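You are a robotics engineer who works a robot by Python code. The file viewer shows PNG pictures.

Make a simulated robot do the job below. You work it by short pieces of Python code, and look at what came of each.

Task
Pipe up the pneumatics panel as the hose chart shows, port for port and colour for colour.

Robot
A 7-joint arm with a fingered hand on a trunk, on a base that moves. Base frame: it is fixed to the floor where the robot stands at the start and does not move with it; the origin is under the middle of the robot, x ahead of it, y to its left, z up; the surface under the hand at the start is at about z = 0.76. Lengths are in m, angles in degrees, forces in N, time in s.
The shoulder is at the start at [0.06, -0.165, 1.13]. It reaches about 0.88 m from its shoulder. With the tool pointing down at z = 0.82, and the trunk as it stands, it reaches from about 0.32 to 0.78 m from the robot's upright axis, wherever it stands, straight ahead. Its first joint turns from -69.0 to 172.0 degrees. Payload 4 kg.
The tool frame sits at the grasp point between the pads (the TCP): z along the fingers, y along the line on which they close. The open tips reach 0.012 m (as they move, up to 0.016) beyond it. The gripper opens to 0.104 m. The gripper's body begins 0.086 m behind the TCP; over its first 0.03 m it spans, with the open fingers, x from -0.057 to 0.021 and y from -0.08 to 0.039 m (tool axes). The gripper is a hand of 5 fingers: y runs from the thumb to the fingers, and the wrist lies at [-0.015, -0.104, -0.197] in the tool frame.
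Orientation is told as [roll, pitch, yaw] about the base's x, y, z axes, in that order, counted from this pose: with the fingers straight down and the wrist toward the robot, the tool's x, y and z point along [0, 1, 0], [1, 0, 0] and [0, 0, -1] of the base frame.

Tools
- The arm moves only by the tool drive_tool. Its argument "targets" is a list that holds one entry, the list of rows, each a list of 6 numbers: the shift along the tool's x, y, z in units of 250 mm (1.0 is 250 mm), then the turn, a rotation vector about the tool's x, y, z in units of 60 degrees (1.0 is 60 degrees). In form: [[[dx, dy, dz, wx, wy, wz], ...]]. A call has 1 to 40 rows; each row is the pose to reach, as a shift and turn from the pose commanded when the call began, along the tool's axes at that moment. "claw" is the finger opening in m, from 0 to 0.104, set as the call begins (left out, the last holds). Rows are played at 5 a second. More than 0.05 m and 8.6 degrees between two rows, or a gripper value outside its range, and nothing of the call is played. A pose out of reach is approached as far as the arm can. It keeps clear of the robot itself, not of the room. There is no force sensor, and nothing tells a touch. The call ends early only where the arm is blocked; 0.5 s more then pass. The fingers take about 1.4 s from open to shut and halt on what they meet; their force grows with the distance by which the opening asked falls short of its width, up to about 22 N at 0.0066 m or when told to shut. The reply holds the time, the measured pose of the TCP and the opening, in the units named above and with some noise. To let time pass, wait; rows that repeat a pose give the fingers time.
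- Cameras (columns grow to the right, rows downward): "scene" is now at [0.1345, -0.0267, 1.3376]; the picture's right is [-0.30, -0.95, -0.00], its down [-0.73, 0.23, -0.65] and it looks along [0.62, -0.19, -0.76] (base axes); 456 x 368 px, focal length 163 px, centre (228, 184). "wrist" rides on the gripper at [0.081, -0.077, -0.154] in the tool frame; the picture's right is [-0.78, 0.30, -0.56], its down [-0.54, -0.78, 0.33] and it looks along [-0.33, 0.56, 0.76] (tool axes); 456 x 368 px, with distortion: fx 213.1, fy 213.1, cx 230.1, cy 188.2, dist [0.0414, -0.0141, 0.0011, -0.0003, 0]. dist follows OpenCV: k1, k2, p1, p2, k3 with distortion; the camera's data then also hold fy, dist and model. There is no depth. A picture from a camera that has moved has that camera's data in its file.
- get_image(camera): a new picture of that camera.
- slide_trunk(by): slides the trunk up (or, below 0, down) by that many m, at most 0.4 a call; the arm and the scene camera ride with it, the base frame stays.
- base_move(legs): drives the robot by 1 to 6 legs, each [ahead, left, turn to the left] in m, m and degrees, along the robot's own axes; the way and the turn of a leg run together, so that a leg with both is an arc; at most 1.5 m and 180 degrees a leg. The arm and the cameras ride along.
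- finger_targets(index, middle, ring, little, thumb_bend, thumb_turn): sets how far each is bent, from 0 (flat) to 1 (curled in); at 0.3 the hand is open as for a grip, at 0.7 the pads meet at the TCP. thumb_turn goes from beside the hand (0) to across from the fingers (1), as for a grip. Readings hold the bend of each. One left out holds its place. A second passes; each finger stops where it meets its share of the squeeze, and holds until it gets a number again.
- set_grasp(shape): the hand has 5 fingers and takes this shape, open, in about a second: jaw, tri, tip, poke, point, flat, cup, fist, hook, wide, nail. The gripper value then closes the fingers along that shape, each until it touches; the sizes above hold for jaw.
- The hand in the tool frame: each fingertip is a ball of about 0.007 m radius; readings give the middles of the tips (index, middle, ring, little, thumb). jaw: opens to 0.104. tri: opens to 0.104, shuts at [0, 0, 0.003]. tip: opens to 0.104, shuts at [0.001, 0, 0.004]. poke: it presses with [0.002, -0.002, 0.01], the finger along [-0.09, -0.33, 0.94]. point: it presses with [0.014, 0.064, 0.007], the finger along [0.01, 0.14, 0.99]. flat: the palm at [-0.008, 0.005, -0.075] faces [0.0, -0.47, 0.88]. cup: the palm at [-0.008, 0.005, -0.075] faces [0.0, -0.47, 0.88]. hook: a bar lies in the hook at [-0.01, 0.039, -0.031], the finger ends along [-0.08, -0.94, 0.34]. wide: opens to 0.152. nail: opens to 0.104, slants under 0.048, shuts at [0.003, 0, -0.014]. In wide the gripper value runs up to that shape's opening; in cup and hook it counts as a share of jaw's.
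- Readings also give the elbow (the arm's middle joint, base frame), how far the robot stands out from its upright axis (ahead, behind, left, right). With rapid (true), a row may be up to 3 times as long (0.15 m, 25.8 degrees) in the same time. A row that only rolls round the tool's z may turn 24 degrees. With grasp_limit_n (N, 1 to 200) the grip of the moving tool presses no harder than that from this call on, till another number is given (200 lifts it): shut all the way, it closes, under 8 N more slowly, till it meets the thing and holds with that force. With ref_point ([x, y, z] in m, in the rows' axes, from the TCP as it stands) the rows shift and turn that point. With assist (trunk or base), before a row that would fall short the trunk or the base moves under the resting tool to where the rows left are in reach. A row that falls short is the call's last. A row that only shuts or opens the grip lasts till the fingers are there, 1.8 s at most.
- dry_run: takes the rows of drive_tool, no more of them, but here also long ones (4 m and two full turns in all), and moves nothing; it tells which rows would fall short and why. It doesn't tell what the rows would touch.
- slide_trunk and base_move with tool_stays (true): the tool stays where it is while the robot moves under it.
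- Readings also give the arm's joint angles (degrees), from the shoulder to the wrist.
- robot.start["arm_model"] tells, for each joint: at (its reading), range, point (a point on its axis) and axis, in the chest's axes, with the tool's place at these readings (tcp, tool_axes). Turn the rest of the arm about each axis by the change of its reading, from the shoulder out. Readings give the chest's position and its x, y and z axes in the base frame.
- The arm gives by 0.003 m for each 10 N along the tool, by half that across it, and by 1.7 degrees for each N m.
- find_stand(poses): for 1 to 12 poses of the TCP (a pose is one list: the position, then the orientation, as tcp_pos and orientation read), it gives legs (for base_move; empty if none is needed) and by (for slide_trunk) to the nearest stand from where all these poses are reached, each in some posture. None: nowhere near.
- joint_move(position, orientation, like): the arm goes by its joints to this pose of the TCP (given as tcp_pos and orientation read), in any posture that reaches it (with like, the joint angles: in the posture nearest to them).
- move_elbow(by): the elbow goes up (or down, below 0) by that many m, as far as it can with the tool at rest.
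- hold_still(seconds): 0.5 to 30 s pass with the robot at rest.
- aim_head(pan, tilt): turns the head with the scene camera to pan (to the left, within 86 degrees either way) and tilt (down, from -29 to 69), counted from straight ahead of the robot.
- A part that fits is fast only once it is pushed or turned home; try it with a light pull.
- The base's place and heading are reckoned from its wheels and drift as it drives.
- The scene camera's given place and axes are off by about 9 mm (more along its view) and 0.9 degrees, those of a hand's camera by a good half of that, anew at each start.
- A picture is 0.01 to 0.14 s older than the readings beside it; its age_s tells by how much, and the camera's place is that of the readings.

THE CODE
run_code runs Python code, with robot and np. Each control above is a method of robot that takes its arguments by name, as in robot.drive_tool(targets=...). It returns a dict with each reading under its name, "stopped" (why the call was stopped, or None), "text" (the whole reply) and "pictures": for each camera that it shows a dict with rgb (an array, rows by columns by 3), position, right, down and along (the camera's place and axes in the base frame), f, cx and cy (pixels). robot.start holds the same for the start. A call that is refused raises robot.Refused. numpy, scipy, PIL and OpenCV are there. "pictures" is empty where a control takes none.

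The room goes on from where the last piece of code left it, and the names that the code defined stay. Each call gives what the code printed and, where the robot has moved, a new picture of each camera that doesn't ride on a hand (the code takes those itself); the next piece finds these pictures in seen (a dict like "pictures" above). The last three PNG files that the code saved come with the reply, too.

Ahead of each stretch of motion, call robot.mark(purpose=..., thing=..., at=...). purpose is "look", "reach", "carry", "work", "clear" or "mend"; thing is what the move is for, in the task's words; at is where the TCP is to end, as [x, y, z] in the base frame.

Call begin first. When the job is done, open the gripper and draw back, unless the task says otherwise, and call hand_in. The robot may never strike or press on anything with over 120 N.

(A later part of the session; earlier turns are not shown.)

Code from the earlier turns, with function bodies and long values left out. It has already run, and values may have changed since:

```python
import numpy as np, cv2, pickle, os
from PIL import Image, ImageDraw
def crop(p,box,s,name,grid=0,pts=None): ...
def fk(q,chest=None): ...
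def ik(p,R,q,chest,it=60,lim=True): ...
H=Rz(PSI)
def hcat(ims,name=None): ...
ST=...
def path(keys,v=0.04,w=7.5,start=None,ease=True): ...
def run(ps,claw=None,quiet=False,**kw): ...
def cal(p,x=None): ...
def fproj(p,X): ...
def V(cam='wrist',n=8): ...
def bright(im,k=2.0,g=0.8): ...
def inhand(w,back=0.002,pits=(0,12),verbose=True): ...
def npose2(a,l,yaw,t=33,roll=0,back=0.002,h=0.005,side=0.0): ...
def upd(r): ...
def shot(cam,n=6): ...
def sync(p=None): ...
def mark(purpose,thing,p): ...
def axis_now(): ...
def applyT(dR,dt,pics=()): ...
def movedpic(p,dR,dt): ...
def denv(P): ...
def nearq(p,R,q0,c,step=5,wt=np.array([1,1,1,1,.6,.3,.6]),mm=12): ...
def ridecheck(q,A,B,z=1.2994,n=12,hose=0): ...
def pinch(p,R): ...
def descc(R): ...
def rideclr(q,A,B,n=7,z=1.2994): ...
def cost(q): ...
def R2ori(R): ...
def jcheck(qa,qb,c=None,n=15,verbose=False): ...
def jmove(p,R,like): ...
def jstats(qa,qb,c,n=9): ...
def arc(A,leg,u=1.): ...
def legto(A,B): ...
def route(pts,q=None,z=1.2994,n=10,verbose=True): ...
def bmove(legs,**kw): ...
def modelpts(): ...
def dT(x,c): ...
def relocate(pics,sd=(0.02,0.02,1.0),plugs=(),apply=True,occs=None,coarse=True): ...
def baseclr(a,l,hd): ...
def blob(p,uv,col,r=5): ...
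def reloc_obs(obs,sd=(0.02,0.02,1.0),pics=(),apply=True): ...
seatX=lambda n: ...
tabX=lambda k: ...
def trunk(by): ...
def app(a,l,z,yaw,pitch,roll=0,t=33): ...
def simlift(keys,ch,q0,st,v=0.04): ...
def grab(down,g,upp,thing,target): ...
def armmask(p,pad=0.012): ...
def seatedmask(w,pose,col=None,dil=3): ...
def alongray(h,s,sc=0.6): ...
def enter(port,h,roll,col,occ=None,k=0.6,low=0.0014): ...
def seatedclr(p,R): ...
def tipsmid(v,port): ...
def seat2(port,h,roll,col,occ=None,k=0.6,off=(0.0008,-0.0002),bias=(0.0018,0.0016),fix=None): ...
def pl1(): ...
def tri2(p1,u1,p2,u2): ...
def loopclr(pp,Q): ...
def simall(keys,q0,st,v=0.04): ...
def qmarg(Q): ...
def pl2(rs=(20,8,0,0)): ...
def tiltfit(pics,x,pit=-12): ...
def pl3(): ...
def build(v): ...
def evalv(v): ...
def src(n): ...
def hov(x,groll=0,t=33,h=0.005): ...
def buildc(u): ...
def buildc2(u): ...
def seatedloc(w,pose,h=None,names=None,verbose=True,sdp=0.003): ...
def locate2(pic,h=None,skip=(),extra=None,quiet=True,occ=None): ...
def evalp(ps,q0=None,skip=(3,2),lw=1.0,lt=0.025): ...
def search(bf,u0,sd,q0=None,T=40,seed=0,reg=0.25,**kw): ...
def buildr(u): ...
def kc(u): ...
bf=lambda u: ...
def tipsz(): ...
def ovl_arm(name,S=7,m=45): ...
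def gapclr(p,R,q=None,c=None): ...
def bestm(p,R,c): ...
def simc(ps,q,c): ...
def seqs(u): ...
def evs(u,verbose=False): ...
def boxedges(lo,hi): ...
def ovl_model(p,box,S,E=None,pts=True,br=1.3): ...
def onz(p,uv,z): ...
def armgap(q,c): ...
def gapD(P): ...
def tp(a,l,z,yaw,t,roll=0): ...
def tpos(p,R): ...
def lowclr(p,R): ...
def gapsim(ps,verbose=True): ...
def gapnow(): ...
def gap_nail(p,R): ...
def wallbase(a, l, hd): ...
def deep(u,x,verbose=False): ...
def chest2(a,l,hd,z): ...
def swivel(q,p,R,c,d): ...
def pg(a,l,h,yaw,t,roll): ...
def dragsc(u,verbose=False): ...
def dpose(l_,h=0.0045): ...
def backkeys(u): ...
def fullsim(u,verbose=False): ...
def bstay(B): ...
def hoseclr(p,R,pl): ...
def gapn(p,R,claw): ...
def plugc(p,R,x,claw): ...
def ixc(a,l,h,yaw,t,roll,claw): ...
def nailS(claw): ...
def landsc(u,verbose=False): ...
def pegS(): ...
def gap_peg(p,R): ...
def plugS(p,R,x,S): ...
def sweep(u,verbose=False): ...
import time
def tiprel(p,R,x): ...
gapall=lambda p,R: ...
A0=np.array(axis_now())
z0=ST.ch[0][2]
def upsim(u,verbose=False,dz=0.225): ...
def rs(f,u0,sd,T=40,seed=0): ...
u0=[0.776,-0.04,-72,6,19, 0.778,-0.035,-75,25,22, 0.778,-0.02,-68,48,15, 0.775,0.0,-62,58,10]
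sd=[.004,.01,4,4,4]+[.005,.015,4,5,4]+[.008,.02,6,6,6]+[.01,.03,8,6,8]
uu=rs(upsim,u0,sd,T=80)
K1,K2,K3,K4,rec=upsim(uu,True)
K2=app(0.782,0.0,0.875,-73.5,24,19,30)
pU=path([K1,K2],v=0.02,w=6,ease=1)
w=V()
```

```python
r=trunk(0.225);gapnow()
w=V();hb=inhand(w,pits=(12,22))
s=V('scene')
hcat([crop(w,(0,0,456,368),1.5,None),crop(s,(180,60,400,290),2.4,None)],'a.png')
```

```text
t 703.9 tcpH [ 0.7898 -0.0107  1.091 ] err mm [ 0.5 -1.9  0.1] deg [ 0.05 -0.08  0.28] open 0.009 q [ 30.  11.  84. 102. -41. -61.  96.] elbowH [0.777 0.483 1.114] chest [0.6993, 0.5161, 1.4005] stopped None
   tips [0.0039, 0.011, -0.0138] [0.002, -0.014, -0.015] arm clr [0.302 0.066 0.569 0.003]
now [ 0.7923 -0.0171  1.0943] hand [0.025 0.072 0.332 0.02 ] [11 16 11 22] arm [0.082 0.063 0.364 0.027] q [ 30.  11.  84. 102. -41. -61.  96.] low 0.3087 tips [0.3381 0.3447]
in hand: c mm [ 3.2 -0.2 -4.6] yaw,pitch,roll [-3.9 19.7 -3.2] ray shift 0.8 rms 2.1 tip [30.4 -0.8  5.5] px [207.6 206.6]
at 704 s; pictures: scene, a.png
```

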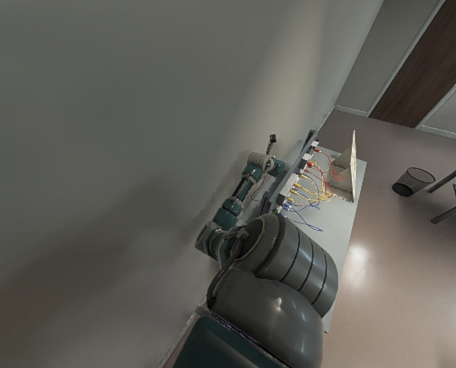

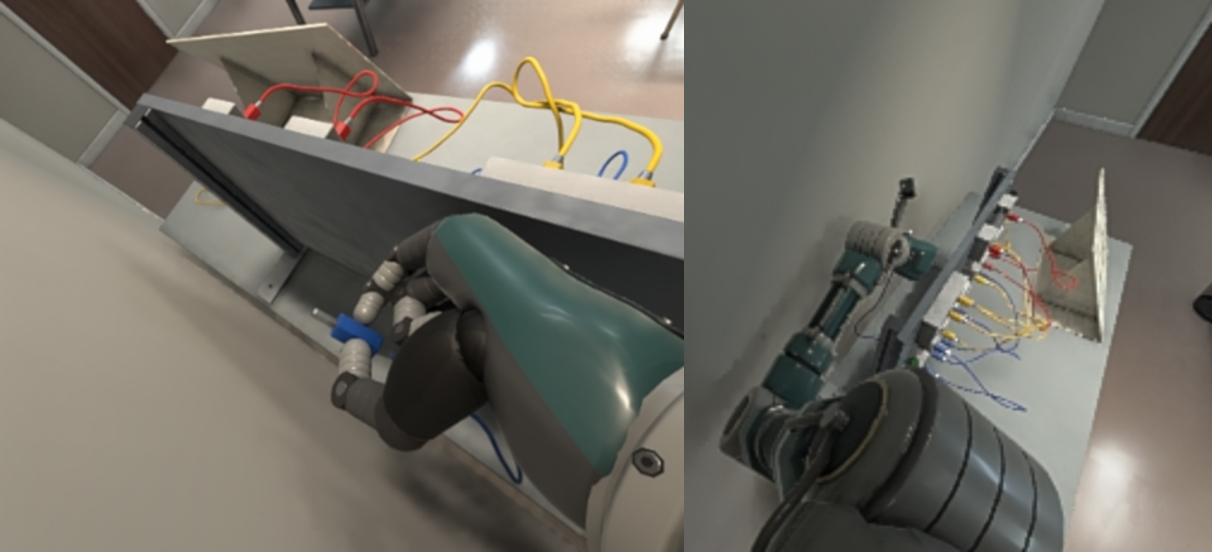

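```python
A0=np.array(axis_now());z0=ST.ch[0][2]
S2=np.array([-0.03,0.37,17.0]);B1=np.array([0.02,0.67,12.0])
legs,X=route([A0,B1,S2],n=7)
print([round(wallbase(*x),2) for x in X[:3]])
def outsim(u,verbose=False):
    q=ST.q.copy();rec=[]
    def go(ps,c,tag):
        nonlocal q
        for p,R in ps:
            q,e=ik(p,R,q,c)
            if e>1e-3:return False
            rec.append((tag,p,R,q,c))
        return True
    K3=app(u[0],u[1],1.20,u[2],u[3],u[4],30);K4=app(u[5],u[6],1.33,u[7],u[8],u[9],30)
    if not go(path([K3,K4],v=0.04,w=10,ease=False),ST.ch,'out'):return -300
    for x in X[1:]:
        c=chest2(*x,z0)
        if not go([K4],c,'base'):return -280
    K5=app(0.765,0.265,1.34,u[10],u[11],u[12],30);K6=app(0.66,0.31,1.35,u[13],u[14],u[15],30);K7=app(0.54,0.31,1.355,u[16],u[17],u[18],30)
    if not go(path([K5,K6,K7],v=0.06,w=14,ease=False,start=K4),c,'round'):return -260
    c=chest2(*X[-1],z0-0.1);K7b=(K7[0]-[0,0,0.1],K7[1])
    KL=[app(0.495,0.255,1.15,u[19],42,u[20],30),app(0.465,0.19,1.02,u[21],28,0,30),app(0.475,0.16,0.88,12,10,0,31),npose2(0.51,0.155,8,33,0,h=0.012)]
    if not go(path(KL,v=0.06,w=14,ease=False,start=K7b),c,'lay'):return -240
    HG=np.array([gapall(p,R).min(1) for _,p,R,_,_ in rec]);AG_=np.array([armgap(q_,c_) for _,_,_,q_,c_ in rec]);Q=np.array([x[3] for x in rec])
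    if verbose:
        for x,hg,ag in zip(rec,HG,AG_):print(x[0],pinch(x[1],x[2]).round(3),x[3].round(),hg.round(3),ag.round(3),(H.T@fk(x[3],x[4])[2][3]).round(3))
        return K3,K4,K5,K6,K7,KL,rec
    tags=np.array([x[0] for x in rec]);want=np.where(tags=='out',0.03,0.06)
    pen=np.clip(want-AG_.min(1),0,None)[1:];ph=np.clip(want-HG.min(1),0,None)[1:]
    dq=np.abs(np.diff(Q,axis=0)).max()
    return -pen.max()*500-pen.sum()*100-ph.max()*500-ph.sum()*100+min(qmarg(Q),Q[:,3].min()-15,25)*0.8-0.3*max(0,dq-18)-0.12*(abs(u[3]-45)+abs(u[8]-58)+abs(u[11]-58)+abs(u[14]-58)+abs(u[17]-55))-60*(abs(u[0]-0.775)+abs(u[5]-0.775))+10*u[6]-0.04*(abs(u[4])+abs(u[9])+abs(u[12])+abs(u[15])+abs(u[18])+abs(u[20]))-0.02*np.abs(np.diff([u[7],u[10],u[13],u[16],u[19],u[21],12])).sum()
u0=[0.775,-0.02,-62,45,8, 0.775,0.06,-25,58,0, 0,58,0, 15,58,0, 25,55,0, 25,0,18]
sd=[.005,.02,6,5,6, .008,.03,12,6,8, 12,6,8, 12,6,8, 12,6,8, 10,6,8]
print(outsim(np.array(u0)))
uo=rs(outsim,u0,sd,T=90)
K3,K4,K5,K6,K7,KL,rec=outsim(uo,True)
```

```text
legs [[-0.4747, 0.0617, 3.65], [-0.1236, -0.278, 5.0]] base clr [0.05 0.06 0.07 0.08 0.09 0.1  0.11 0.11 0.07 0.03 0.02 0.02 0.04 0.06] min a -0.03
[np.float64(0.06), np.float64(0.14), np.float64(0.22)]
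-9.717800654761053
379 13.5 [0.775, -0.003, -62.436, 48.331, 10.765, 0.762, 0.137, -0.052, 52.016, 2.047, -9.37, 57.972, 2.529, 14.58, 56.289, 2.378, 17.365, 58.956, -7.737, 14.157, -21.979, -0.125]
out [ 0.78  -0.002  1.134] [ 28.   9.  83. 105. -41. -54.  98.] [0.023 0.072 0.355 0.024] [0.082 0.066 0.365 0.031] [0.749 0.488 1.106]
out [ 0.778 -0.003  1.17 ] [ 25.   7.  82. 108. -39. -47.  99.] [0.033 0.076 0.382 0.034] [0.079 0.066 0.362 0.041] [0.734 0.493 1.097]
out [ 0.775 -0.003  1.206] [ 20.   8.  81. 112. -30. -43.  97.] [0.054 0.083 0.409 0.045] [0.07  0.064 0.352 0.064] [0.706 0.486 1.086]
out [0.771 0.007 1.241] [ 11.   9.  80. 117. -15. -43.  93.] [0.079 0.095 0.434 0.052] [0.068 0.07  0.334 0.098] [0.658 0.474 1.073]
out [0.768 0.029 1.269] [  0.  10.  80. 122.  -0. -45.  91.] [0.105 0.112 0.453 0.059] [0.08  0.085 0.328 0.134] [0.6   0.461 1.068]
out [0.765 0.055 1.291] [-10.  10.  82. 127.  15. -46.  89.] [0.127 0.135 0.472 0.067] [0.105 0.113 0.34  0.17 ] [0.54  0.447 1.074]
out [0.764 0.083 1.308] [-21.  11.  85. 130.  30. -47.  88.] [0.145 0.157 0.49  0.071] [0.137 0.146 0.367 0.172] [0.483 0.434 1.09 ]
out [0.762 0.11  1.321] [-30.  12.  88. 132.  45. -47.  85.] [0.159 0.171 0.504 0.074] [0.169 0.18  0.405 0.172] [0.433 0.423 1.116]
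out [0.762 0.137 1.33 ] [-39.  13.  90. 132.  61. -47.  81.] [0.17  0.18  0.515 0.076] [0.199 0.209 0.445 0.172] [0.392 0.412 1.146]
base [0.762 0.137 1.33 ] [-31.  21.  79. 131.  43. -50.  92.] [0.17  0.18  0.515 0.076] [0.198 0.208 0.432 0.25 ] [0.373 0.37  1.132]
base [0.762 0.137 1.33 ] [-21.  29.  67. 126.  28. -53.  98.] [0.17  0.18  0.515 0.076] [0.197 0.208 0.428 0.255] [0.361 0.34  1.126]
base [0.762 0.137 1.33 ] [-10.  35.  55. 118.  17. -53. 103.] [0.17  0.18  0.515 0.076] [0.2   0.21  0.437 0.257] [0.348 0.32  1.131]
base [0.762 0.137 1.33 ] [  1.  39.  43. 107.   9. -52. 107.] [0.17  0.18  0.515 0.076] [0.205 0.214 0.455 0.259] [0.332 0.308 1.145]
base [0.762 0.137 1.33 ] [ 14.  42.  30.  94.   1. -48. 111.] [0.17  0.18  0.515 0.076] [0.209 0.217 0.482 0.261] [0.316 0.306 1.167]
base [0.762 0.137 1.33 ] [ 30.  43.  19.  77.  -5. -42. 114.] [0.17  0.18  0.515 0.076] [0.213 0.221 0.511 0.263] [0.301 0.316 1.197]
base [0.762 0.137 1.33 ] [ 30.  43.  19.  77.  -5. -42. 114.] [0.17  0.18  0.515 0.076] [0.213 0.221 0.511 0.263] [0.301 0.316 1.197]
base [0.762 0.137 1.33 ] [ 31.  38.  17.  82. -11. -47. 116.] [0.17  0.18  0.515 0.076] [0.212 0.219 0.5   0.263] [0.302 0.293 1.183]
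base [0.762 0.137 1.33 ] [ 32.  34.  15.  85. -17. -51. 118.] [0.17  0.18  0.515 0.076] [0.21  0.218 0.49  0.263] [0.305 0.27  1.173]
base [0.762 0.137 1.33 ] [ 33.  30.  13.  88. -23. -54. 120.] [0.17  0.18  0.515 0.076] [0.209 0.217 0.481 0.262] [0.308 0.249 1.165]
base [0.762 0.137 1.33 ] [ 35.  26.  10.  89. -29. -57. 122.] [0.17  0.18  0.515 0.076] [0.208 0.216 0.476 0.262] [0.311 0.229 1.16 ]
base [0.762 0.137 1.33 ] [ 37.  22.   7.  89. -35. -60. 124.] [0.17  0.18  0.515 0.076] [0.208 0.216 0.472 0.262] [0.314 0.209 1.158]
base [0.762 0.137 1.33 ] [ 38.  18.   4.  88. -40. -63. 126.] [0.17  0.18  0.515 0.076] [0.208 0.215 0.471 0.261] [0.316 0.189 1.159]
round [0.764 0.192 1.333] [ 42.  10.  -1.  83. -57. -67. 137.] [0.17  0.17  0.51  0.072] [0.206 0.216 0.47  0.247] [0.326 0.238 1.167]
round [0.765 0.245 1.338] [ 46.   5.  -5.  77. -66. -71. 144.] [0.172 0.171 0.512 0.07 ] [0.222 0.233 0.476 0.24 ] [0.332 0.273 1.178]
round [0.745 0.287 1.344] [ 43.   3.  -7.  84. -63. -70. 139.] [0.182 0.182 0.519 0.091] [0.248 0.26  0.477 0.27 ] [0.317 0.284 1.164]
round [0.699 0.305 1.347] [ 34.   4.  -6. 102. -50. -67. 126.] [0.19  0.194 0.525 0.134] [0.275 0.288 0.476 0.331] [0.282 0.268 1.131]
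round [0.647 0.31  1.351] [ 28.   4.  -7. 115. -44. -69. 119.] [0.205 0.21  0.533 0.185] [0.308 0.322 0.483 0.386] [0.252 0.257 1.109]
round [0.594 0.31  1.353] [ 22.   3. -10. 124. -49. -73. 117.] [0.227 0.235 0.545 0.239] [0.345 0.359 0.497 0.435] [0.222 0.257 1.093]
round [0.54  0.31  1.355] [ 16.   1. -15. 131. -61. -75. 118.] [0.258 0.268 0.561 0.294] [0.381 0.396 0.518 0.481] [0.188 0.256 1.079]
lay [0.52  0.288 1.215] [ 10.   3. -17. 131. -70. -78. 116.] [0.186 0.199 0.444 0.316] [0.353 0.369 0.492 0.495] [0.157 0.239 0.969]
lay [0.502 0.266 1.171] [  4.   4. -17. 130. -74. -81. 116.] [0.178 0.193 0.421 0.335] [0.359 0.375 0.498 0.507] [0.124 0.224 0.962]
lay [0.487 0.242 1.126] [ -2.   4. -14. 131. -72. -83. 117.] [0.181 0.196 0.391 0.35 ] [0.365 0.381 0.492 0.52 ] [0.091 0.21  0.96 ]
lay [0.473 0.216 1.081] [ -7.   4. -10. 133. -64. -83. 120.] [0.194 0.209 0.36  0.364] [0.371 0.387 0.488 0.532] [0.061 0.202 0.961]
lay [0.465 0.194 1.032] [-12.   4.  -4. 133. -54. -82. 122.] [0.202 0.217 0.327 0.372] [0.371 0.387 0.479 0.537] [0.036 0.19  0.964]
lay [0.466 0.179 0.981] [-15.   7.   0. 129. -44. -79. 121.] [0.201 0.217 0.287 0.371] [0.366 0.381 0.459 0.534] [0.023 0.168 0.969]
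lay [0.47  0.167 0.929] [-18.  11.   3. 124. -35. -74. 119.] [0.196 0.214 0.249 0.366] [0.36  0.375 0.436 0.529] [0.018 0.138 0.976]
lay [0.476 0.16  0.876] [-18.  13.   2. 116. -32. -70. 118.] [0.19  0.21  0.216 0.36 ] [0.348 0.363 0.408 0.518] [0.024 0.127 0.979]
lay [0.488 0.156 0.823] [-14.  13.   1. 105. -33. -68. 119.] [0.178 0.198 0.185 0.348] [0.324 0.339 0.368 0.494] [0.044 0.136 0.973]
lay [0.508 0.155 0.772] [ -7.  11.   1.  92. -35. -66. 122.] [0.159 0.179 0.158 0.329] [0.292 0.307 0.322 0.462] [0.076 0.156 0.967]
at 704 s; pictures: none, as the robot has not moved
```

```python
sync()
K3=app(0.776,0.0,1.20,-62,46,10,30);K4=app(0.768,0.125,1.335,-6,56,2,30)
p3=path([K3,K4],v=0.028,w=7,ease=1)
Q,wo=gapsim(p3)
if wo>0.015:
    run(p3);gapnow()
    w=V();hb=inhand(w,pits=(12,22))
    s=V('scene')
    hcat([crop(w,(0,0,456,368),1.5,None),crop(s,(130,30,400,290),2.12,None)],'a.png')
```

```text
[ 0.791 -0.016  1.107] [ 29.  10.  83. 103. -41. -59.  96.] [0.023 0.071 0.34  0.021] [0.082 0.065 0.364 0.028] 0.318
[ 0.79  -0.016  1.135] [ 27.   8.  82. 106. -41. -54.  98.] [0.024 0.074 0.359 0.024] [0.084 0.068 0.365 0.031] 0.34
[ 0.788 -0.016  1.163] [ 25.   7.  81. 108. -40. -50.  98.] [0.032 0.078 0.379 0.031] [0.083 0.07  0.364 0.038] 0.362
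[ 0.787 -0.015  1.19 ] [ 23.   7.  81. 111. -35. -47.  97.] [0.046 0.084 0.4   0.041] [0.08  0.07  0.359 0.05 ] 0.385
[ 0.787 -0.013  1.218] [ 18.   8.  80. 114. -27. -46.  94.] [0.064 0.093 0.419 0.045] [0.076 0.071 0.348 0.069] 0.407
[ 0.786 -0.002  1.244] [ 13.   9.  80. 118. -17. -47.  91.] [0.083 0.104 0.437 0.049] [0.076 0.077 0.336 0.092] 0.428
[0.786 0.014 1.266] [  6.   9.  80. 122.  -7. -48.  89.] [0.102 0.116 0.453 0.053] [0.084 0.086 0.328 0.116] 0.448
[0.786 0.034 1.286] [ -0.  10.  81. 126.   4. -49.  88.] [0.119 0.129 0.468 0.058] [0.095 0.1   0.327 0.141] 0.466
[0.786 0.055 1.302] [ -7.  11.  82. 129.  15. -51.  87.] [0.134 0.145 0.481 0.062] [0.111 0.118 0.333 0.165] 0.482
[0.786 0.077 1.316] [-14.  11.  85. 131.  26. -51.  86.] [0.148 0.159 0.493 0.066] [0.13  0.139 0.346 0.172] 0.495
[0.786 0.099 1.327] [-20.  12.  87. 133.  37. -52.  85.] [0.16  0.17  0.504 0.068] [0.15  0.159 0.363 0.172] 0.507
[0.786 0.116 1.335] [-24.  12.  89. 133.  46. -52.  83.] [0.168 0.176 0.511 0.069] [0.165 0.175 0.379 0.172] 0.515
[0.786 0.124 1.338] [-26.  13.  90. 133.  50. -52.  82.] [0.171 0.179 0.515 0.069] [0.172 0.182 0.387 0.172] 0.519
marg 21 dq 11 worst 0.0211 every row is in reach
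t 707.8 tcpH [0.7829 0.1221 1.3353] err mm [ 0.9 -1.6  3.3] deg [-0.11  0.13 -0.4 ] open 0.0085 q [-26.  13.  90. 134.  50. -53.  83.] elbowH [0.477 0.427 1.108] chest [0.6973, 0.5157, 1.4005] stopped None
   tips [0.0039, 0.011, -0.0138] [0.0034, -0.0128, -0.0154] arm clr [0.284 0.164 0.606 0.171]
now [0.7871 0.1223 1.3416] hand [0.175 0.182 0.518 0.069] [11 12 12 21] arm [0.173 0.183 0.384 0.174] q [-26.  13.  90. 134.  50. -53.  83.] low 0.5222 tips [0.5798 0.5798]
in hand: c mm [ 2.9 -0.1 -6.8] yaw,pitch,roll [-6.5 15.8  2. ] ray shift 1.7 rms 2.9 tip [31.2 -2.6  2.1] px [207.6 206.6]
at 711 s; pictures: scene, a.png
```

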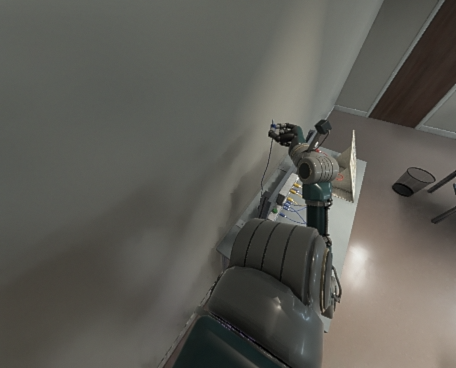

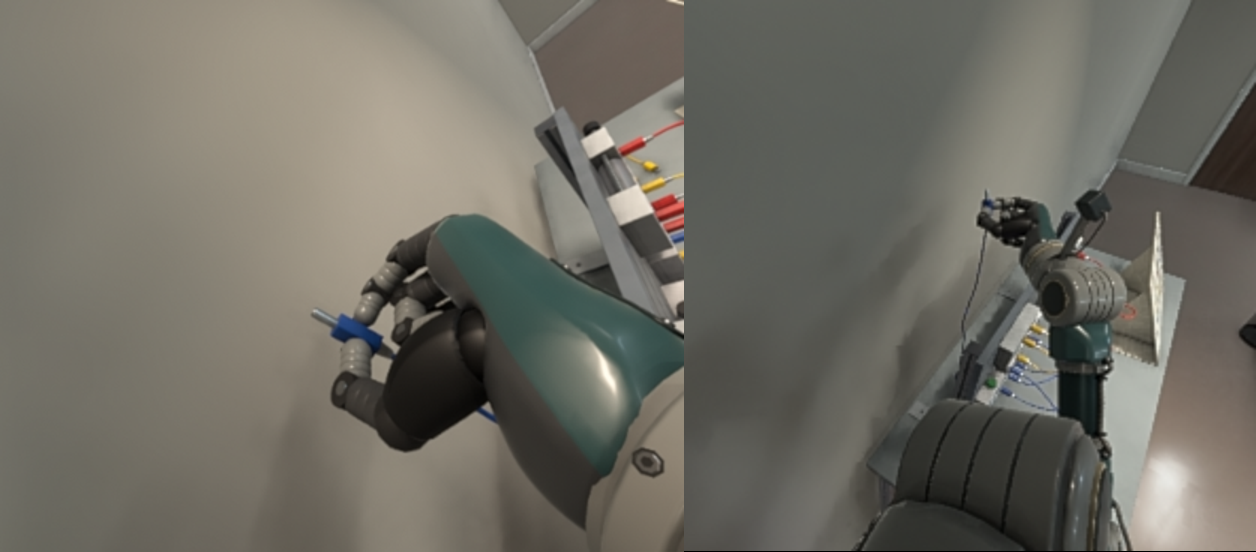

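```python
s=V('scene',12)
im=bright(crop(s,(235,110,315,240),8,None),1.8);d=ImageDraw.Draw(im)
pc=cal(s);P0=pinch(ST.p,ST.R)
for z in np.arange(0.76,1.36,0.05):
    u_=(fproj(pc,H@[P0[0],P0[1],z])[0]-[235,110]+0.5)*8;d.ellipse([u_[0]-2,u_[1]-2,u_[0]+2,u_[1]+2],fill=(255,0,255));d.text((u_[0]+5,u_[1]-5),'%.2f'%z,fill=(255,255,0))
im.save('a.png')
w2=V();inhand(w2,pits=(12,22));print(ST.r['opening'])
```

```text
in hand: c mm [ 2.9 -0.1 -6.8] yaw,pitch,roll [-6.5 16.1  1.9] ray shift 1.7 rms 2.9 tip [31.1 -2.6  2.2] px [207.7 206.5]
0.0085
at 711 s; pictures: a.png
```

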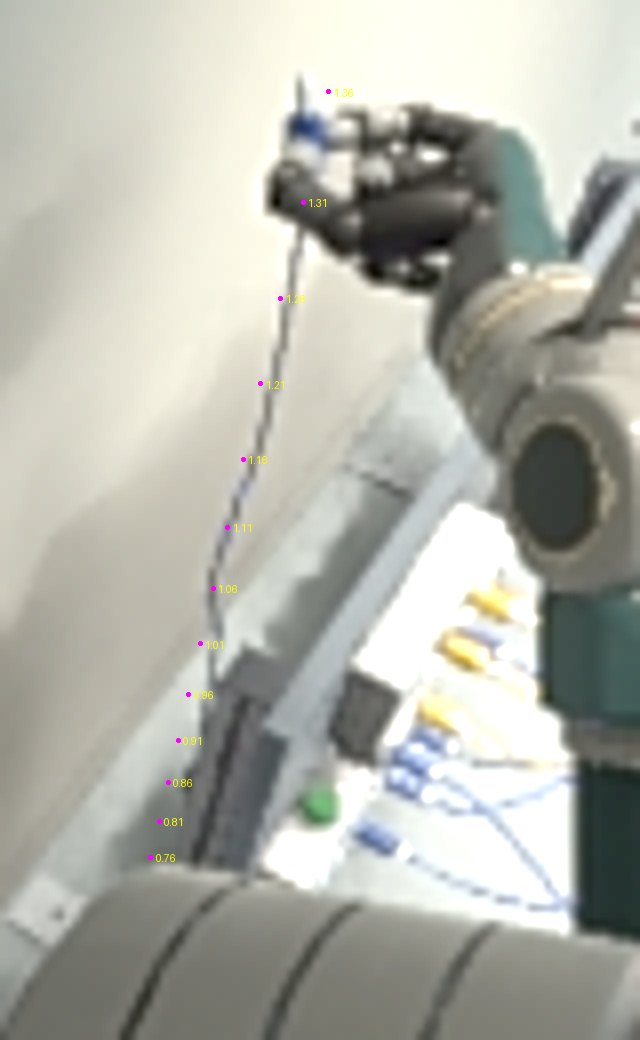

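```python
A0=np.array(axis_now());z0=ST.ch[0][2]
S2=np.array([-0.035,0.37,17.0]);B1=np.array([-0.02,0.68,15.0])
legs,X=route([A0,B1,S2],n=9)
q=ST.q.copy()
for x in X[1:]:
    c=chest2(*x,z0);q,e=ik(ST.p,ST.R,q,c);print(np.round(x,2),q.round(),round(e,4),armgap(q,c).round(3),(H.T@fk(q,c)[2][3]).round(3))
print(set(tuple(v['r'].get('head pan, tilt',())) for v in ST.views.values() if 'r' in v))
src('relocate');src('reloc_obs');src('applyT');src('blob');src('seatX')
```

```text
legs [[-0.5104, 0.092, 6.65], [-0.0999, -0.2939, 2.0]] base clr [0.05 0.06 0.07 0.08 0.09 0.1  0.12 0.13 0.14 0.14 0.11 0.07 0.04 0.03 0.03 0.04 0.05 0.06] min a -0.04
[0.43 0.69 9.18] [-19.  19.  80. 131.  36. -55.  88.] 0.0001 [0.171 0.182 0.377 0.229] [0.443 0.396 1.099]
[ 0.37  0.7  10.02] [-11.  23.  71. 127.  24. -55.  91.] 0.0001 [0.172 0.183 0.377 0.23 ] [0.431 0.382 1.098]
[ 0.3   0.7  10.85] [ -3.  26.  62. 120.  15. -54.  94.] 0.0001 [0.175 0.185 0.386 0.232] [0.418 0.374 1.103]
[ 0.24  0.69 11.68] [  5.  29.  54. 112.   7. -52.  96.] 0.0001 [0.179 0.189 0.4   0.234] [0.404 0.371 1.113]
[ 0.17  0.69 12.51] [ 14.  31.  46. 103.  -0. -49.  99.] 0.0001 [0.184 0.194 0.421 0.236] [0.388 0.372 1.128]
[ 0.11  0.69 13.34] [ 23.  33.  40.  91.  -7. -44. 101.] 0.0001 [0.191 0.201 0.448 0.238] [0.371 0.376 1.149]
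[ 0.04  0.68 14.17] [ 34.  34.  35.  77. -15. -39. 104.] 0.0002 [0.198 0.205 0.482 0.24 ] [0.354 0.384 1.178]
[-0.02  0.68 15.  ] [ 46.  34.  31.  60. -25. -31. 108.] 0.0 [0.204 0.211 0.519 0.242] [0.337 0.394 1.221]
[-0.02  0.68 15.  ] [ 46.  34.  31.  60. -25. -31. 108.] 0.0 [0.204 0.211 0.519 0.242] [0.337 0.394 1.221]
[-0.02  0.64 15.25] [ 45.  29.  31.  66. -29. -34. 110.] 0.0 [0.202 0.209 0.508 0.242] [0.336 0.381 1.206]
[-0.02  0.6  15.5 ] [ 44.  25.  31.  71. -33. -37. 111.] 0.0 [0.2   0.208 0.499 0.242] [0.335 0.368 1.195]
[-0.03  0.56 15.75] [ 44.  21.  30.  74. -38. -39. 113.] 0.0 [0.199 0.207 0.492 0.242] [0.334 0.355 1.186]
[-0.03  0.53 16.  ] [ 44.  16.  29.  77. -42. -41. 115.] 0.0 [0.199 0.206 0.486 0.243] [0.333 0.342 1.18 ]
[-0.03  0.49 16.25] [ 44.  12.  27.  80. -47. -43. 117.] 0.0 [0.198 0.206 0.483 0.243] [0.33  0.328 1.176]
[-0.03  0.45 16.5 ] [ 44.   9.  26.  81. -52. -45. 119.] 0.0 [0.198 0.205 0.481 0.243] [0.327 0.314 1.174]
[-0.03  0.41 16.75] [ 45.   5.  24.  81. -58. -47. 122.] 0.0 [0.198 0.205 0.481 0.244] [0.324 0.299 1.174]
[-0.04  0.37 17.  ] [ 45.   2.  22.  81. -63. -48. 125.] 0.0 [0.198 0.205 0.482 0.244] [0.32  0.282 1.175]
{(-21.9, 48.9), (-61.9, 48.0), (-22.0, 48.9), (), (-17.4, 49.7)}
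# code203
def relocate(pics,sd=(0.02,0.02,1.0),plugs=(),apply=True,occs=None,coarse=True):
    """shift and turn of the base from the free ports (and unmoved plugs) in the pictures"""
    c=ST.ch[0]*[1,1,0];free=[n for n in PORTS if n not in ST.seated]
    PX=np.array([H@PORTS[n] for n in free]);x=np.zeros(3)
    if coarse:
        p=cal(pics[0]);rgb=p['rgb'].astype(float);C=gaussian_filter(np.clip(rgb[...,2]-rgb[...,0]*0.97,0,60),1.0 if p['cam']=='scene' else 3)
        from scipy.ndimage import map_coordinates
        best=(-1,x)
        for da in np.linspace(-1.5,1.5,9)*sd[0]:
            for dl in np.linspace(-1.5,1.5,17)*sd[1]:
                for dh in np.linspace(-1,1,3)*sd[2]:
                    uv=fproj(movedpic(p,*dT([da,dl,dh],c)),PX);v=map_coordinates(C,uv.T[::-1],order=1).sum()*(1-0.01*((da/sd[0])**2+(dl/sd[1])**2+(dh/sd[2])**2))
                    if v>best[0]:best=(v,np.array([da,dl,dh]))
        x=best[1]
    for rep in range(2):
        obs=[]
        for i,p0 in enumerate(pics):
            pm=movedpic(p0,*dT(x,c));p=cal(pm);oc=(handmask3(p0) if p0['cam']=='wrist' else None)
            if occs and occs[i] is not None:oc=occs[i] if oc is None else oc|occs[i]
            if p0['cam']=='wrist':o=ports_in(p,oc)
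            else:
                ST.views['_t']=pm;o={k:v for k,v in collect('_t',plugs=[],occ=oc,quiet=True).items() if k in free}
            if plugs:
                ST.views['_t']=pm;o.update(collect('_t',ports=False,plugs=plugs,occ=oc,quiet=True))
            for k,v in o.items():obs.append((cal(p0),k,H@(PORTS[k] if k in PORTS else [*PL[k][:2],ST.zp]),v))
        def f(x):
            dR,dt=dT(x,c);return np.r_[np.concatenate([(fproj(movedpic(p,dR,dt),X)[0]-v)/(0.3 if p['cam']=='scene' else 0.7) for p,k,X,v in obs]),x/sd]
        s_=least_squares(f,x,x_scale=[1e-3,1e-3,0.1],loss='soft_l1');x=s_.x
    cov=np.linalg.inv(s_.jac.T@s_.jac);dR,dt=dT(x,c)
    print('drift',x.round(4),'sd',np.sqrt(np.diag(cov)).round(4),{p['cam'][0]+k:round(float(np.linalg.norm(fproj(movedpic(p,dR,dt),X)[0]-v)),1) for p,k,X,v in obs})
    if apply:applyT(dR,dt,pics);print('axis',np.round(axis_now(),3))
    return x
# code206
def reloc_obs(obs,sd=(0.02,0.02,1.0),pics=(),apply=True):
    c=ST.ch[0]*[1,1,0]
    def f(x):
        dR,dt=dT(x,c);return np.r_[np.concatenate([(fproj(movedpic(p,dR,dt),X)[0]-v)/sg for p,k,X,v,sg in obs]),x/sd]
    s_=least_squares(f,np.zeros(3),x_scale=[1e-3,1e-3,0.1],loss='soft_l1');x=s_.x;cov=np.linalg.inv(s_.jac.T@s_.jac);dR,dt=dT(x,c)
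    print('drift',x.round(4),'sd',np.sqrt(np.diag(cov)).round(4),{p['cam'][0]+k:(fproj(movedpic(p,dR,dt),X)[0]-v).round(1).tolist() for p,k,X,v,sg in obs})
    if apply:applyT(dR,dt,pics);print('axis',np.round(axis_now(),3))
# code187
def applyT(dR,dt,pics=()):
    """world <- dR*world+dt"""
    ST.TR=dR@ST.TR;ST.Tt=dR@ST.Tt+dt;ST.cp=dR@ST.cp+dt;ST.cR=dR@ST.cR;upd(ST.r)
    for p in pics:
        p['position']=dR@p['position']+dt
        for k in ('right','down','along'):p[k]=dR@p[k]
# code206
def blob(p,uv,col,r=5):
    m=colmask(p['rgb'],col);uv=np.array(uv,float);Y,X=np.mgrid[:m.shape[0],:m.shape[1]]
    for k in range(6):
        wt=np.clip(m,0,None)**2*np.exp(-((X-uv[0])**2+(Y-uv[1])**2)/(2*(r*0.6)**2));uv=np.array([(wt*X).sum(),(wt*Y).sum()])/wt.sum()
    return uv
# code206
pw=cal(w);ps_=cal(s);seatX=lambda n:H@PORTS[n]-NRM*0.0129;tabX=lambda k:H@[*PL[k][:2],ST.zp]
at 711 s; pictures: none, as the robot has not moved
```

```python
B1=np.array([-0.04,0.68,15.5]);S2=np.array([-0.042,0.369,17.0])
sync()
r=bstay(B1)
w=V();hb=inhand(w,pits=(12,22))
s=V('scene')
im=ovl_model(s,np.array((130,60,330,260)),4,E=[],pts=True);im.save('a.png')
```

```text
axis [-0.036  0.682 15.153] stopped None tool moved [ 6.6 -2.1  2.6] 0.32 t 721.8
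now [0.7914 0.1212 1.3401] hand [0.174 0.181 0.517 0.064] [11 12 12 21] arm [0.204 0.211 0.522 0.242] q [ 51.  33.  33.  54. -27. -27. 106.] low 0.521 tips [0.5783 0.5784]
in hand: c mm [ 2.7 -0.1 -6.5] yaw,pitch,roll [-4.4 17.8  1.8] ray shift 0.5 rms 2.6 tip [30.7 -1.6  3.2] px [207.7 207.1]
at 722 s; pictures: scene, a.png
```

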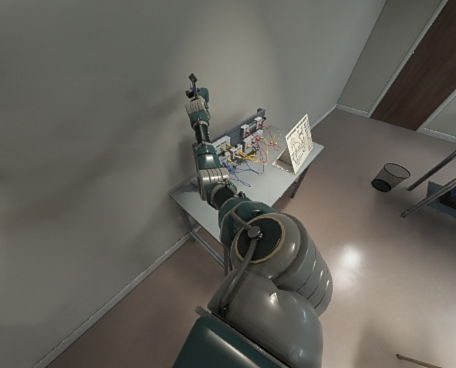

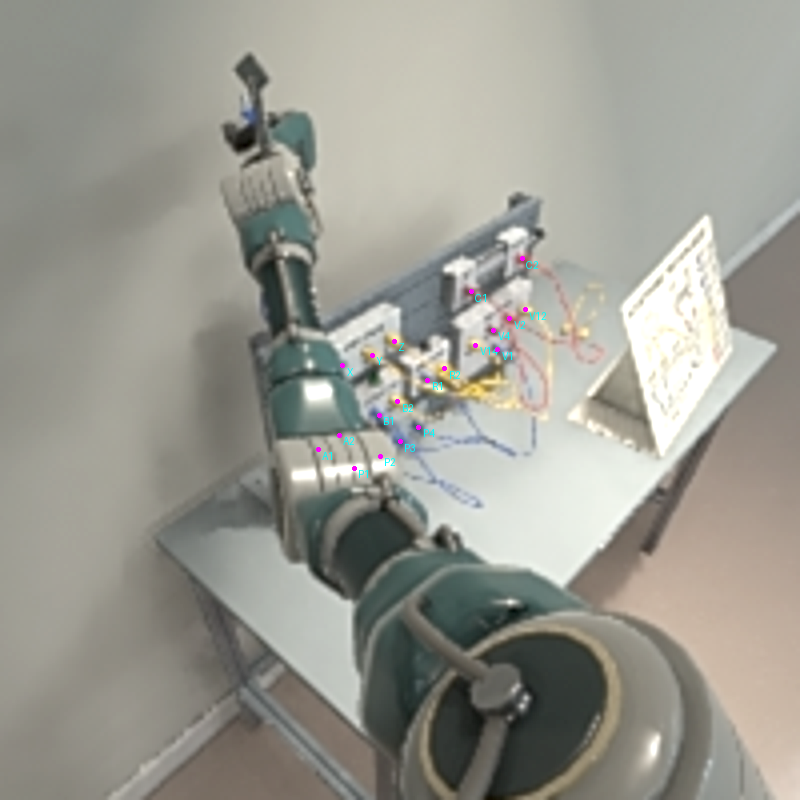

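```python
sync()
legs,X=route([np.array(axis_now()),S2],n=9)
r=bstay(S2)
r=robot.aim_head(pan=-22,tilt=49);upd(r)
w=V();hb=inhand(w,pits=(12,22))
s=V('scene')
im=ovl_model(s,np.array((110,20,370,260)),4,E=[],pts=True);im.save('a.png')
```

```text
legs [[-0.0925, -0.2988, 1.85]] base clr [0.15 0.11 0.08 0.05 0.04 0.04 0.05 0.06 0.07] min a -0.04
axis [-0.039  0.373 16.853] stopped None tool moved [-2.  -1.1 -0.1] 0.39 t 728.5
now [0.7877 0.1202 1.3382] hand [0.171 0.179 0.515 0.068] [11 12 12 21] arm [0.199 0.207 0.491 0.248] q [ 47.  -1.  26.  80. -64. -44. 122.] low 0.5187 tips [0.5769 0.5758]
in hand: c mm [ 2.8 -0.1 -6.1] yaw,pitch,roll [-5.  17.4  0.4] ray shift 1.0 rms 2.8 tip [30.6 -1.   3.9] px [207.6 207.3]
at 730 s; pictures: scene, a.png
```

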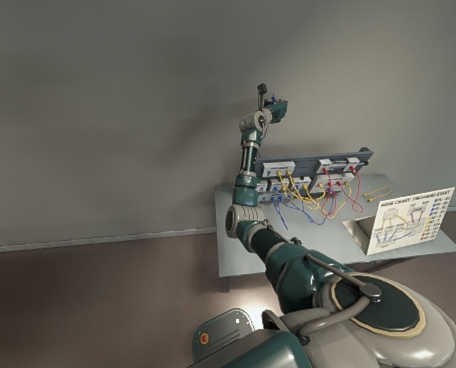

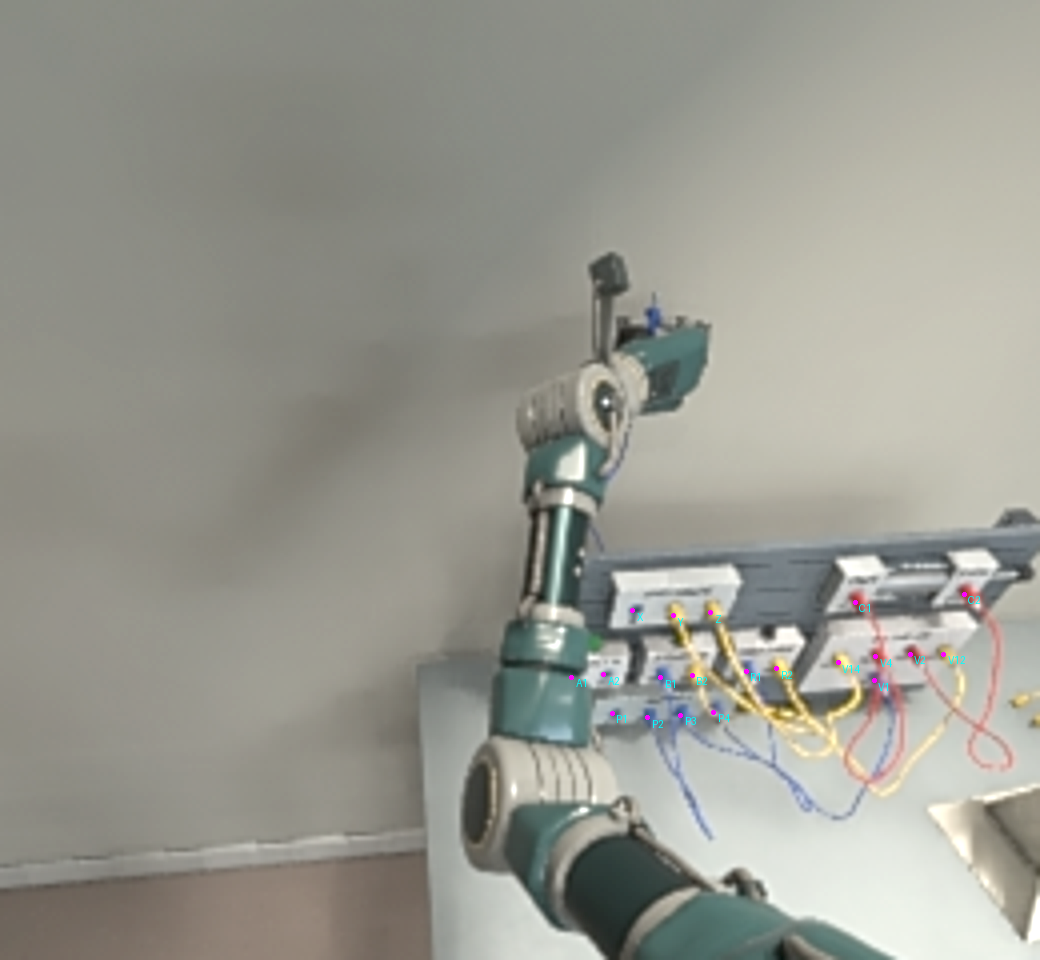

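```python
s=V('scene',12);ps_=cal(s);obs=[]
for n in ('C1','C2','Y','Z','R2','V12','V14','V4','V2','B2','B1','R1','P2','P3','V1'):
    u0=fproj(ps_,seatX(n))[0];v=blob(s,u0,ST.seated[n],r=2.5);obs.append((ps_,n,seatX(n),v,0.5))
reloc_obs(obs,sd=(0.01,0.01,0.6),pics=[s],apply=False)
try:relocate([s],sd=(.01,.01,.6),occs=[armmask(s)],apply=False,coarse=False)
except Exception as e:print(e)
```

```text
drift [-0.0031  0.0005  0.3293] sd [0.0026 0.0035 0.2882] {'sC1': [0.1, 0.1], 'sC2': [-0.2, -0.1], 'sY': [0.1, -0.4], 'sZ': [0.2, 0.1], 'sR2': [-0.2, -0.6], 'sV12': [0.1, -0.2], 'sV14': [-0.0, -0.1], 'sV4': [-0.1, -0.0], 'sV2': [-0.3, -0.2], 'sB2': [-0.3, 0.2], 'sB1': [0.2, 0.1], 'sR1': [-0.4, 0.5], 'sP2': [-0.1, 0.1], 'sP3': [0.4, 0.0], 'sV1': [0.7, 0.7]}
drift [-0.001   0.0031  0.1132] sd [0.0029 0.006  0.4989] {'sX': 0.0}
at 730 s; pictures: none, as the robot has not moved
```

```python
reloc_obs(obs,sd=(0.01,0.01,0.6),pics=[s],apply=True);sync()
A0=np.array(axis_now());z0=ST.ch[0][2]
def laysim(u,verbose=False):
    q=ST.q.copy();rec=[]
    def go(ps,c,tag):
        nonlocal q
        for p,R in ps:
            q,e=ik(p,R,q,c)
            if e>1e-3:return False
            rec.append((tag,p,R,q,c))
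        return True
    KR=[app(0.787,0.20,1.335,u[0],60,u[1],30),app(0.775,0.29,1.335,u[2],60,u[3],30),app(0.67,0.322,1.34,u[4],60,u[5],30),app(0.545,0.315,1.345,u[6],u[7],u[8],30)]
    if not go(path(KR,v=0.05,w=12,ease=False),ST.ch,'round'):return -260
    c=(ST.ch[0]-[0,0,0.1],ST.ch[1]);K7b=(KR[-1][0]-[0,0,0.1],KR[-1][1])
    KL=[app(0.505,0.26,1.14,u[9],42,u[10],30),app(0.475,0.195,1.01,u[11],26,u[12],30),app(0.485,0.165,0.875,u[13],5,0,31),npose2(0.52,0.16,u[14],33,0,h=0.012)]
    if not go(path(KL,v=0.05,w=12,ease=False,start=K7b),c,'lay'):return -240
    HG=np.array([gapall(p,R).min(1) for _,p,R,_,_ in rec]);AG_=np.array([armgap(q_,c_) for _,_,_,q_,c_ in rec]);Q=np.array([x[3] for x in rec])
    EL=np.array([np.hypot(*((H.T@fk(x[3],x[4])[2][3])[:2]-A0[:2])) for x in rec])
    if verbose:
        for x,hg,ag,el in zip(rec,HG,AG_,EL):print(x[0],pinch(x[1],x[2]).round(3),x[3].round(),hg.round(3),ag.round(3),(H.T@fk(x[3],x[4])[2][3]).round(3),el.round(2))
        return KR,KL,rec
    dq=np.abs(np.diff(Q,axis=0)).max()
    return min(qmarg(Q),25)*0.8-0.3*max(0,dq-15)-0.1*abs(u[7]-56)-0.04*np.abs([u[1],u[3],u[5],u[8],u[10],u[12]]).sum()-0.03*np.abs(np.diff([-6,u[0],u[2],u[4],u[6],u[9],u[11],u[13],u[14]])).sum()-0.08*abs(u[14]-8)-0.05*abs(u[9]-35)-200*max(0,0.21-EL.min())
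u0=[0,0,6,0,15,0,25,56,0,28,0,20,0,12,8]
sd=[8,6,8,6,10,6,10,5,6,10,6,8,6,6,6]
print(laysim(np.array(u0)))
ul=rs(laysim,u0,sd,T=60)
KR,KL,rec=laysim(ul,True)
```

```text
drift [-0.0031  0.0005  0.3293] sd [0.0026 0.0035 0.2882] {'sC1': [0.1, 0.1], 'sC2': [-0.2, -0.1], 'sY': [0.1, -0.4], 'sZ': [0.2, 0.1], 'sR2': [-0.2, -0.6], 'sV12': [0.1, -0.2], 'sV14': [-0.0, -0.1], 'sV4': [-0.1, -0.0], 'sV2': [-0.3, -0.2], 'sB2': [-0.3, 0.2], 'sB1': [0.2, 0.1], 'sR1': [-0.4, 0.5], 'sP2': [-0.1, 0.1], 'sP3': [0.4, 0.0], 'sV1': [0.7, 0.7]}
axis [-0.042  0.373 17.182]
-20.744806423043503
398 8.9 [3.654, 14.466, 37.767, -3.515, 59.11, 13.08, 18.094, 55.532, -0.911, 17.65, -10.354, 10.292, -4.638, 17.336, 8.086]
round [0.779 0.158 1.335] [ 47.  -1.  27.  81. -51. -40. 116.] [0.169 0.172 0.509 0.057] [0.201 0.209 0.493 0.252] [0.311 0.305 1.181] 0.36
round [0.787 0.2   1.335] [ 45.  -1.  24.  82. -36. -37. 109.] [0.168 0.165 0.501 0.047] [0.199 0.208 0.49  0.257] [0.306 0.3   1.173] 0.36
round [0.784 0.244 1.335] [ 43.   1.  19.  83. -27. -35. 103.] [0.166 0.164 0.5   0.047] [0.198 0.208 0.486 0.264] [0.298 0.289 1.162] 0.35
round [0.777 0.286 1.335] [ 40.   5.  12.  85. -15. -34.  97.] [0.168 0.167 0.503 0.052] [0.198 0.208 0.48  0.272] [0.292 0.263 1.151] 0.35
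round [0.758 0.303 1.336] [ 36.  14.   6.  89.   6. -36.  92.] [0.17  0.169 0.506 0.065] [0.204 0.213 0.48  0.283] [0.288 0.208 1.146] 0.37
round [0.733 0.312 1.337] [ 34.  23.   2.  92.  26. -38.  89.] [0.171 0.171 0.509 0.086] [0.216 0.225 0.489 0.295] [0.282 0.154 1.15 ] 0.39
round [0.7   0.319 1.339] [ 31.  32.  -1.  96.  45. -38.  85.] [0.171 0.171 0.51  0.11 ] [0.229 0.238 0.506 0.308] [0.272 0.106 1.161] 0.41
round [0.655 0.322 1.341] [ 25.  34.   2. 104.  51. -41.  86.] [0.174 0.177 0.511 0.152] [0.254 0.265 0.522 0.342] [0.249 0.084 1.153] 0.41
round [0.611 0.322 1.342] [ 19.  29.   5. 118.  30. -50.  99.] [0.191 0.198 0.519 0.202] [0.299 0.311 0.525 0.401] [0.219 0.103 1.124] 0.38
round [0.586 0.32  1.344] [ 17.  21.   4. 127.  10. -59. 106.] [0.211 0.219 0.529 0.235] [0.332 0.344 0.519 0.44 ] [0.204 0.143 1.102] 0.34
round [0.569 0.319 1.344] [ 17.  14.   0. 131. -10. -66. 109.] [0.225 0.234 0.538 0.257] [0.354 0.368 0.517 0.464] [0.195 0.185 1.089] 0.3
round [0.556 0.317 1.345] [ 17.   7.  -5. 132. -29. -71. 111.] [0.237 0.247 0.545 0.274] [0.372 0.386 0.52  0.479] [0.187 0.224 1.083] 0.27
round [0.545 0.315 1.345] [ 18.   2. -10. 131. -48. -74. 113.] [0.248 0.259 0.551 0.287] [0.384 0.398 0.525 0.484] [0.181 0.258 1.082] 0.25
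lay [0.528 0.294 1.206] [ 11.   3. -11. 132. -52. -75. 113.] [0.174 0.187 0.43  0.305] [0.353 0.369 0.5   0.5  ] [0.148 0.238 0.97 ] 0.23
lay [0.513 0.274 1.167] [  5.   5. -10. 133. -55. -75. 114.] [0.165 0.179 0.407 0.321] [0.359 0.375 0.506 0.514] [0.116 0.219 0.963] 0.22
lay [0.501 0.253 1.127] [ -1.   6.  -8. 133. -54. -75. 114.] [0.165 0.18  0.383 0.334] [0.365 0.381 0.5   0.525] [0.086 0.201 0.961] 0.21
lay [0.488 0.23  1.087] [ -6.   7.  -5. 133. -51. -76. 116.] [0.177 0.192 0.359 0.347] [0.371 0.387 0.492 0.535] [0.058 0.187 0.961] 0.21
lay [0.478 0.209 1.046] [-10.   7.  -2. 132. -48. -76. 117.] [0.188 0.203 0.33  0.358] [0.374 0.389 0.482 0.541] [0.037 0.176 0.963] 0.21
lay [0.475 0.193 1.002] [-12.   8.   0. 128. -44. -75. 116.] [0.191 0.206 0.296 0.361] [0.369 0.384 0.465 0.537] [0.026 0.166 0.966] 0.22
lay [0.478 0.18  0.957] [-13.  11.   3. 124. -36. -75. 112.] [0.188 0.204 0.261 0.358] [0.357 0.373 0.445 0.527] [0.026 0.149 0.97 ] 0.23
lay [0.482 0.17  0.91 ] [-13.  14.   4. 118. -27. -74. 108.] [0.183 0.201 0.228 0.353] [0.343 0.358 0.421 0.513] [0.033 0.131 0.974] 0.25
lay [0.487 0.164 0.863] [-13.  15.   4. 111. -26. -70. 109.] [0.178 0.197 0.199 0.348] [0.332 0.347 0.393 0.502] [0.038 0.128 0.974] 0.26
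lay [0.499 0.161 0.817] [ -9.  13.   3. 100. -29. -67. 113.] [0.166 0.186 0.171 0.336] [0.311 0.326 0.356 0.481] [0.054 0.145 0.969] 0.25
lay [0.518 0.16  0.772] [ -3.  10.   3.  87. -36. -65. 120.] [0.149 0.168 0.147 0.319] [0.283 0.298 0.313 0.452] [0.082 0.173 0.964] 0.24
at 730 s; pictures: none, as the robot has not moved
```

```python
for u in ([8,0,26,0,36,0,38,56,0,34,0,24,0,14,8],[8,3,28,5,42,5,44,56,4,40,0,28,0,16,8]):
    print(laysim(np.array(u,float)))
KR,KL,rec=laysim(np.array([8,3,28,5,42,5,44,56,4,40,0,28,0,16,8.]),True)
```

```text
-6.7375060859324
-5.961048709360214
round [0.782 0.167 1.335] [ 47.  -1.  25.  78. -60. -38. 123.] [0.169 0.169 0.508 0.055] [0.193 0.201 0.491 0.248] [0.31  0.305 1.179] 0.36
round [0.787 0.211 1.335] [ 45.  -2.  22.  80. -48. -35. 115.] [0.167 0.166 0.503 0.047] [0.195 0.204 0.49  0.254] [0.303 0.306 1.172] 0.35
round [0.783 0.256 1.335] [ 43.  -0.  18.  83. -31. -36. 106.] [0.167 0.166 0.502 0.048] [0.202 0.211 0.488 0.265] [0.296 0.296 1.162] 0.35
round [0.771 0.295 1.335] [ 40.   4.  12.  87. -13. -38.  98.] [0.169 0.167 0.504 0.057] [0.207 0.217 0.482 0.277] [0.291 0.268 1.15 ] 0.35
round [0.73  0.313 1.337] [ 34.   8.   9.  96.  -1. -42.  95.] [0.17  0.171 0.509 0.095] [0.227 0.238 0.483 0.312] [0.27  0.241 1.13 ] 0.34
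round [0.685 0.321 1.339] [ 28.   9.   8. 106.   4. -47.  93.] [0.174 0.177 0.511 0.138] [0.254 0.266 0.49  0.352] [0.246 0.224 1.113] 0.32
round [0.638 0.322 1.341] [ 23.  10.   8. 116.   5. -52.  93.] [0.187 0.192 0.518 0.184] [0.289 0.301 0.502 0.395] [0.22  0.215 1.098] 0.31
round [0.591 0.32  1.343] [ 18.  10.   9. 126.   5. -58.  93.] [0.209 0.217 0.528 0.231] [0.327 0.339 0.515 0.438] [0.196 0.208 1.087] 0.29
round [0.545 0.315 1.345] [ 14.  10.   9. 135.   5. -64.  94.] [0.234 0.244 0.542 0.277] [0.367 0.38  0.53  0.482] [0.173 0.2   1.078] 0.28
lay [0.528 0.294 1.206] [  6.  10.  11. 138.   4. -64.  92.] [0.156 0.17  0.42  0.295] [0.342 0.357 0.51  0.504] [0.135 0.182 0.97 ] 0.26
lay [0.513 0.274 1.166] [ -1.  11.  12. 139.   1. -63.  91.] [0.154 0.169 0.395 0.312] [0.357 0.372 0.516 0.522] [0.096 0.169 0.965] 0.25
lay [0.501 0.253 1.126] [ -7.  10.  14. 139.  -1. -61.  90.] [0.157 0.172 0.371 0.325] [0.369 0.384 0.512 0.538] [0.059 0.161 0.965] 0.23
lay [0.488 0.23  1.086] [-12.   8.  15. 138.  -5. -59.  90.] [0.17  0.185 0.348 0.34 ] [0.381 0.396 0.508 0.551] [0.026 0.16  0.967] 0.22
lay [0.478 0.209 1.046] [-16.   6.  16. 136. -10. -58.  91.] [0.182 0.197 0.326 0.352] [0.389 0.404 0.5   0.559] [0.001 0.167 0.97 ] 0.21
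lay [0.475 0.192 1.002] [-17.   4.  16. 132. -15. -58.  91.] [0.186 0.202 0.293 0.356] [0.386 0.401 0.483 0.556] [-0.008  0.179  0.969] 0.2
lay [0.477 0.18  0.957] [-15.   2.  15. 126. -20. -61.  90.] [0.185 0.202 0.259 0.355] [0.37  0.385 0.457 0.54 ] [0.    0.191 0.966] 0.19
lay [0.481 0.17  0.911] [-12.   1.  15. 119. -26. -65.  91.] [0.183 0.2   0.227 0.353] [0.348 0.363 0.425 0.518] [0.015 0.205 0.963] 0.18
lay [0.487 0.164 0.863] [ -9.  -1.  15. 110. -32. -63.  95.] [0.179 0.197 0.199 0.349] [0.331 0.346 0.392 0.501] [0.026 0.22  0.961] 0.17
lay [0.5   0.161 0.817] [ -6.  -2.  16. 100. -37. -60. 100.] [0.166 0.186 0.172 0.336] [0.309 0.324 0.354 0.479] [0.045 0.233 0.959] 0.16
lay [0.518 0.16  0.772] [ -1.  -3.  17.  87. -43. -56. 108.] [0.149 0.168 0.147 0.319] [0.284 0.299 0.314 0.453] [0.073 0.243 0.959] 0.17
at 730 s; pictures: none, as the robot has not moved
```

```python
KR=[app(0.787,0.20,1.335,8,60,3,30),app(0.775,0.29,1.335,28,60,5,30),app(0.67,0.322,1.34,42,60,5,30),app(0.555,0.315,1.345,44,57,4,30)]
pr=path(KR,v=0.028,w=7,ease=2)
Q,wo=gapsim(pr,False)
run(pr)
w=V();hb=inhand(w,pits=(12,22))
s=V('scene',10)
im=bright(crop(s,(170,60,330,280),5,None),1.2);im.save('a.png')
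```

```text
marg 21 dq 11 worst 0.0473 every row is in reach
t 734.4 tcpH [0.5644 0.3251 1.3444] err mm [-0.3 -0.2  2.1] deg [ 0.04  0.13 -0.07] open 0.0085 q [ 13.  29.  -0. 134.   2. -61. 117.] elbowH [0.215 0.105 1.114] chest [0.0868, 0.3632, 1.4009] stopped None
   tips [0.0044, 0.0103, -0.0144] [0.0027, -0.0134, -0.0154] arm clr [0.299 0.338 0.442 0.429]
in hand: c mm [ 3.  -0.2 -4.7] yaw,pitch,roll [-3.4 18.5 -1.8] ray shift 0.5 rms 2.4 tip [30.6 -0.5  5.5] px [207.3 206.8]
at 737 s; pictures: scene, a.png
```

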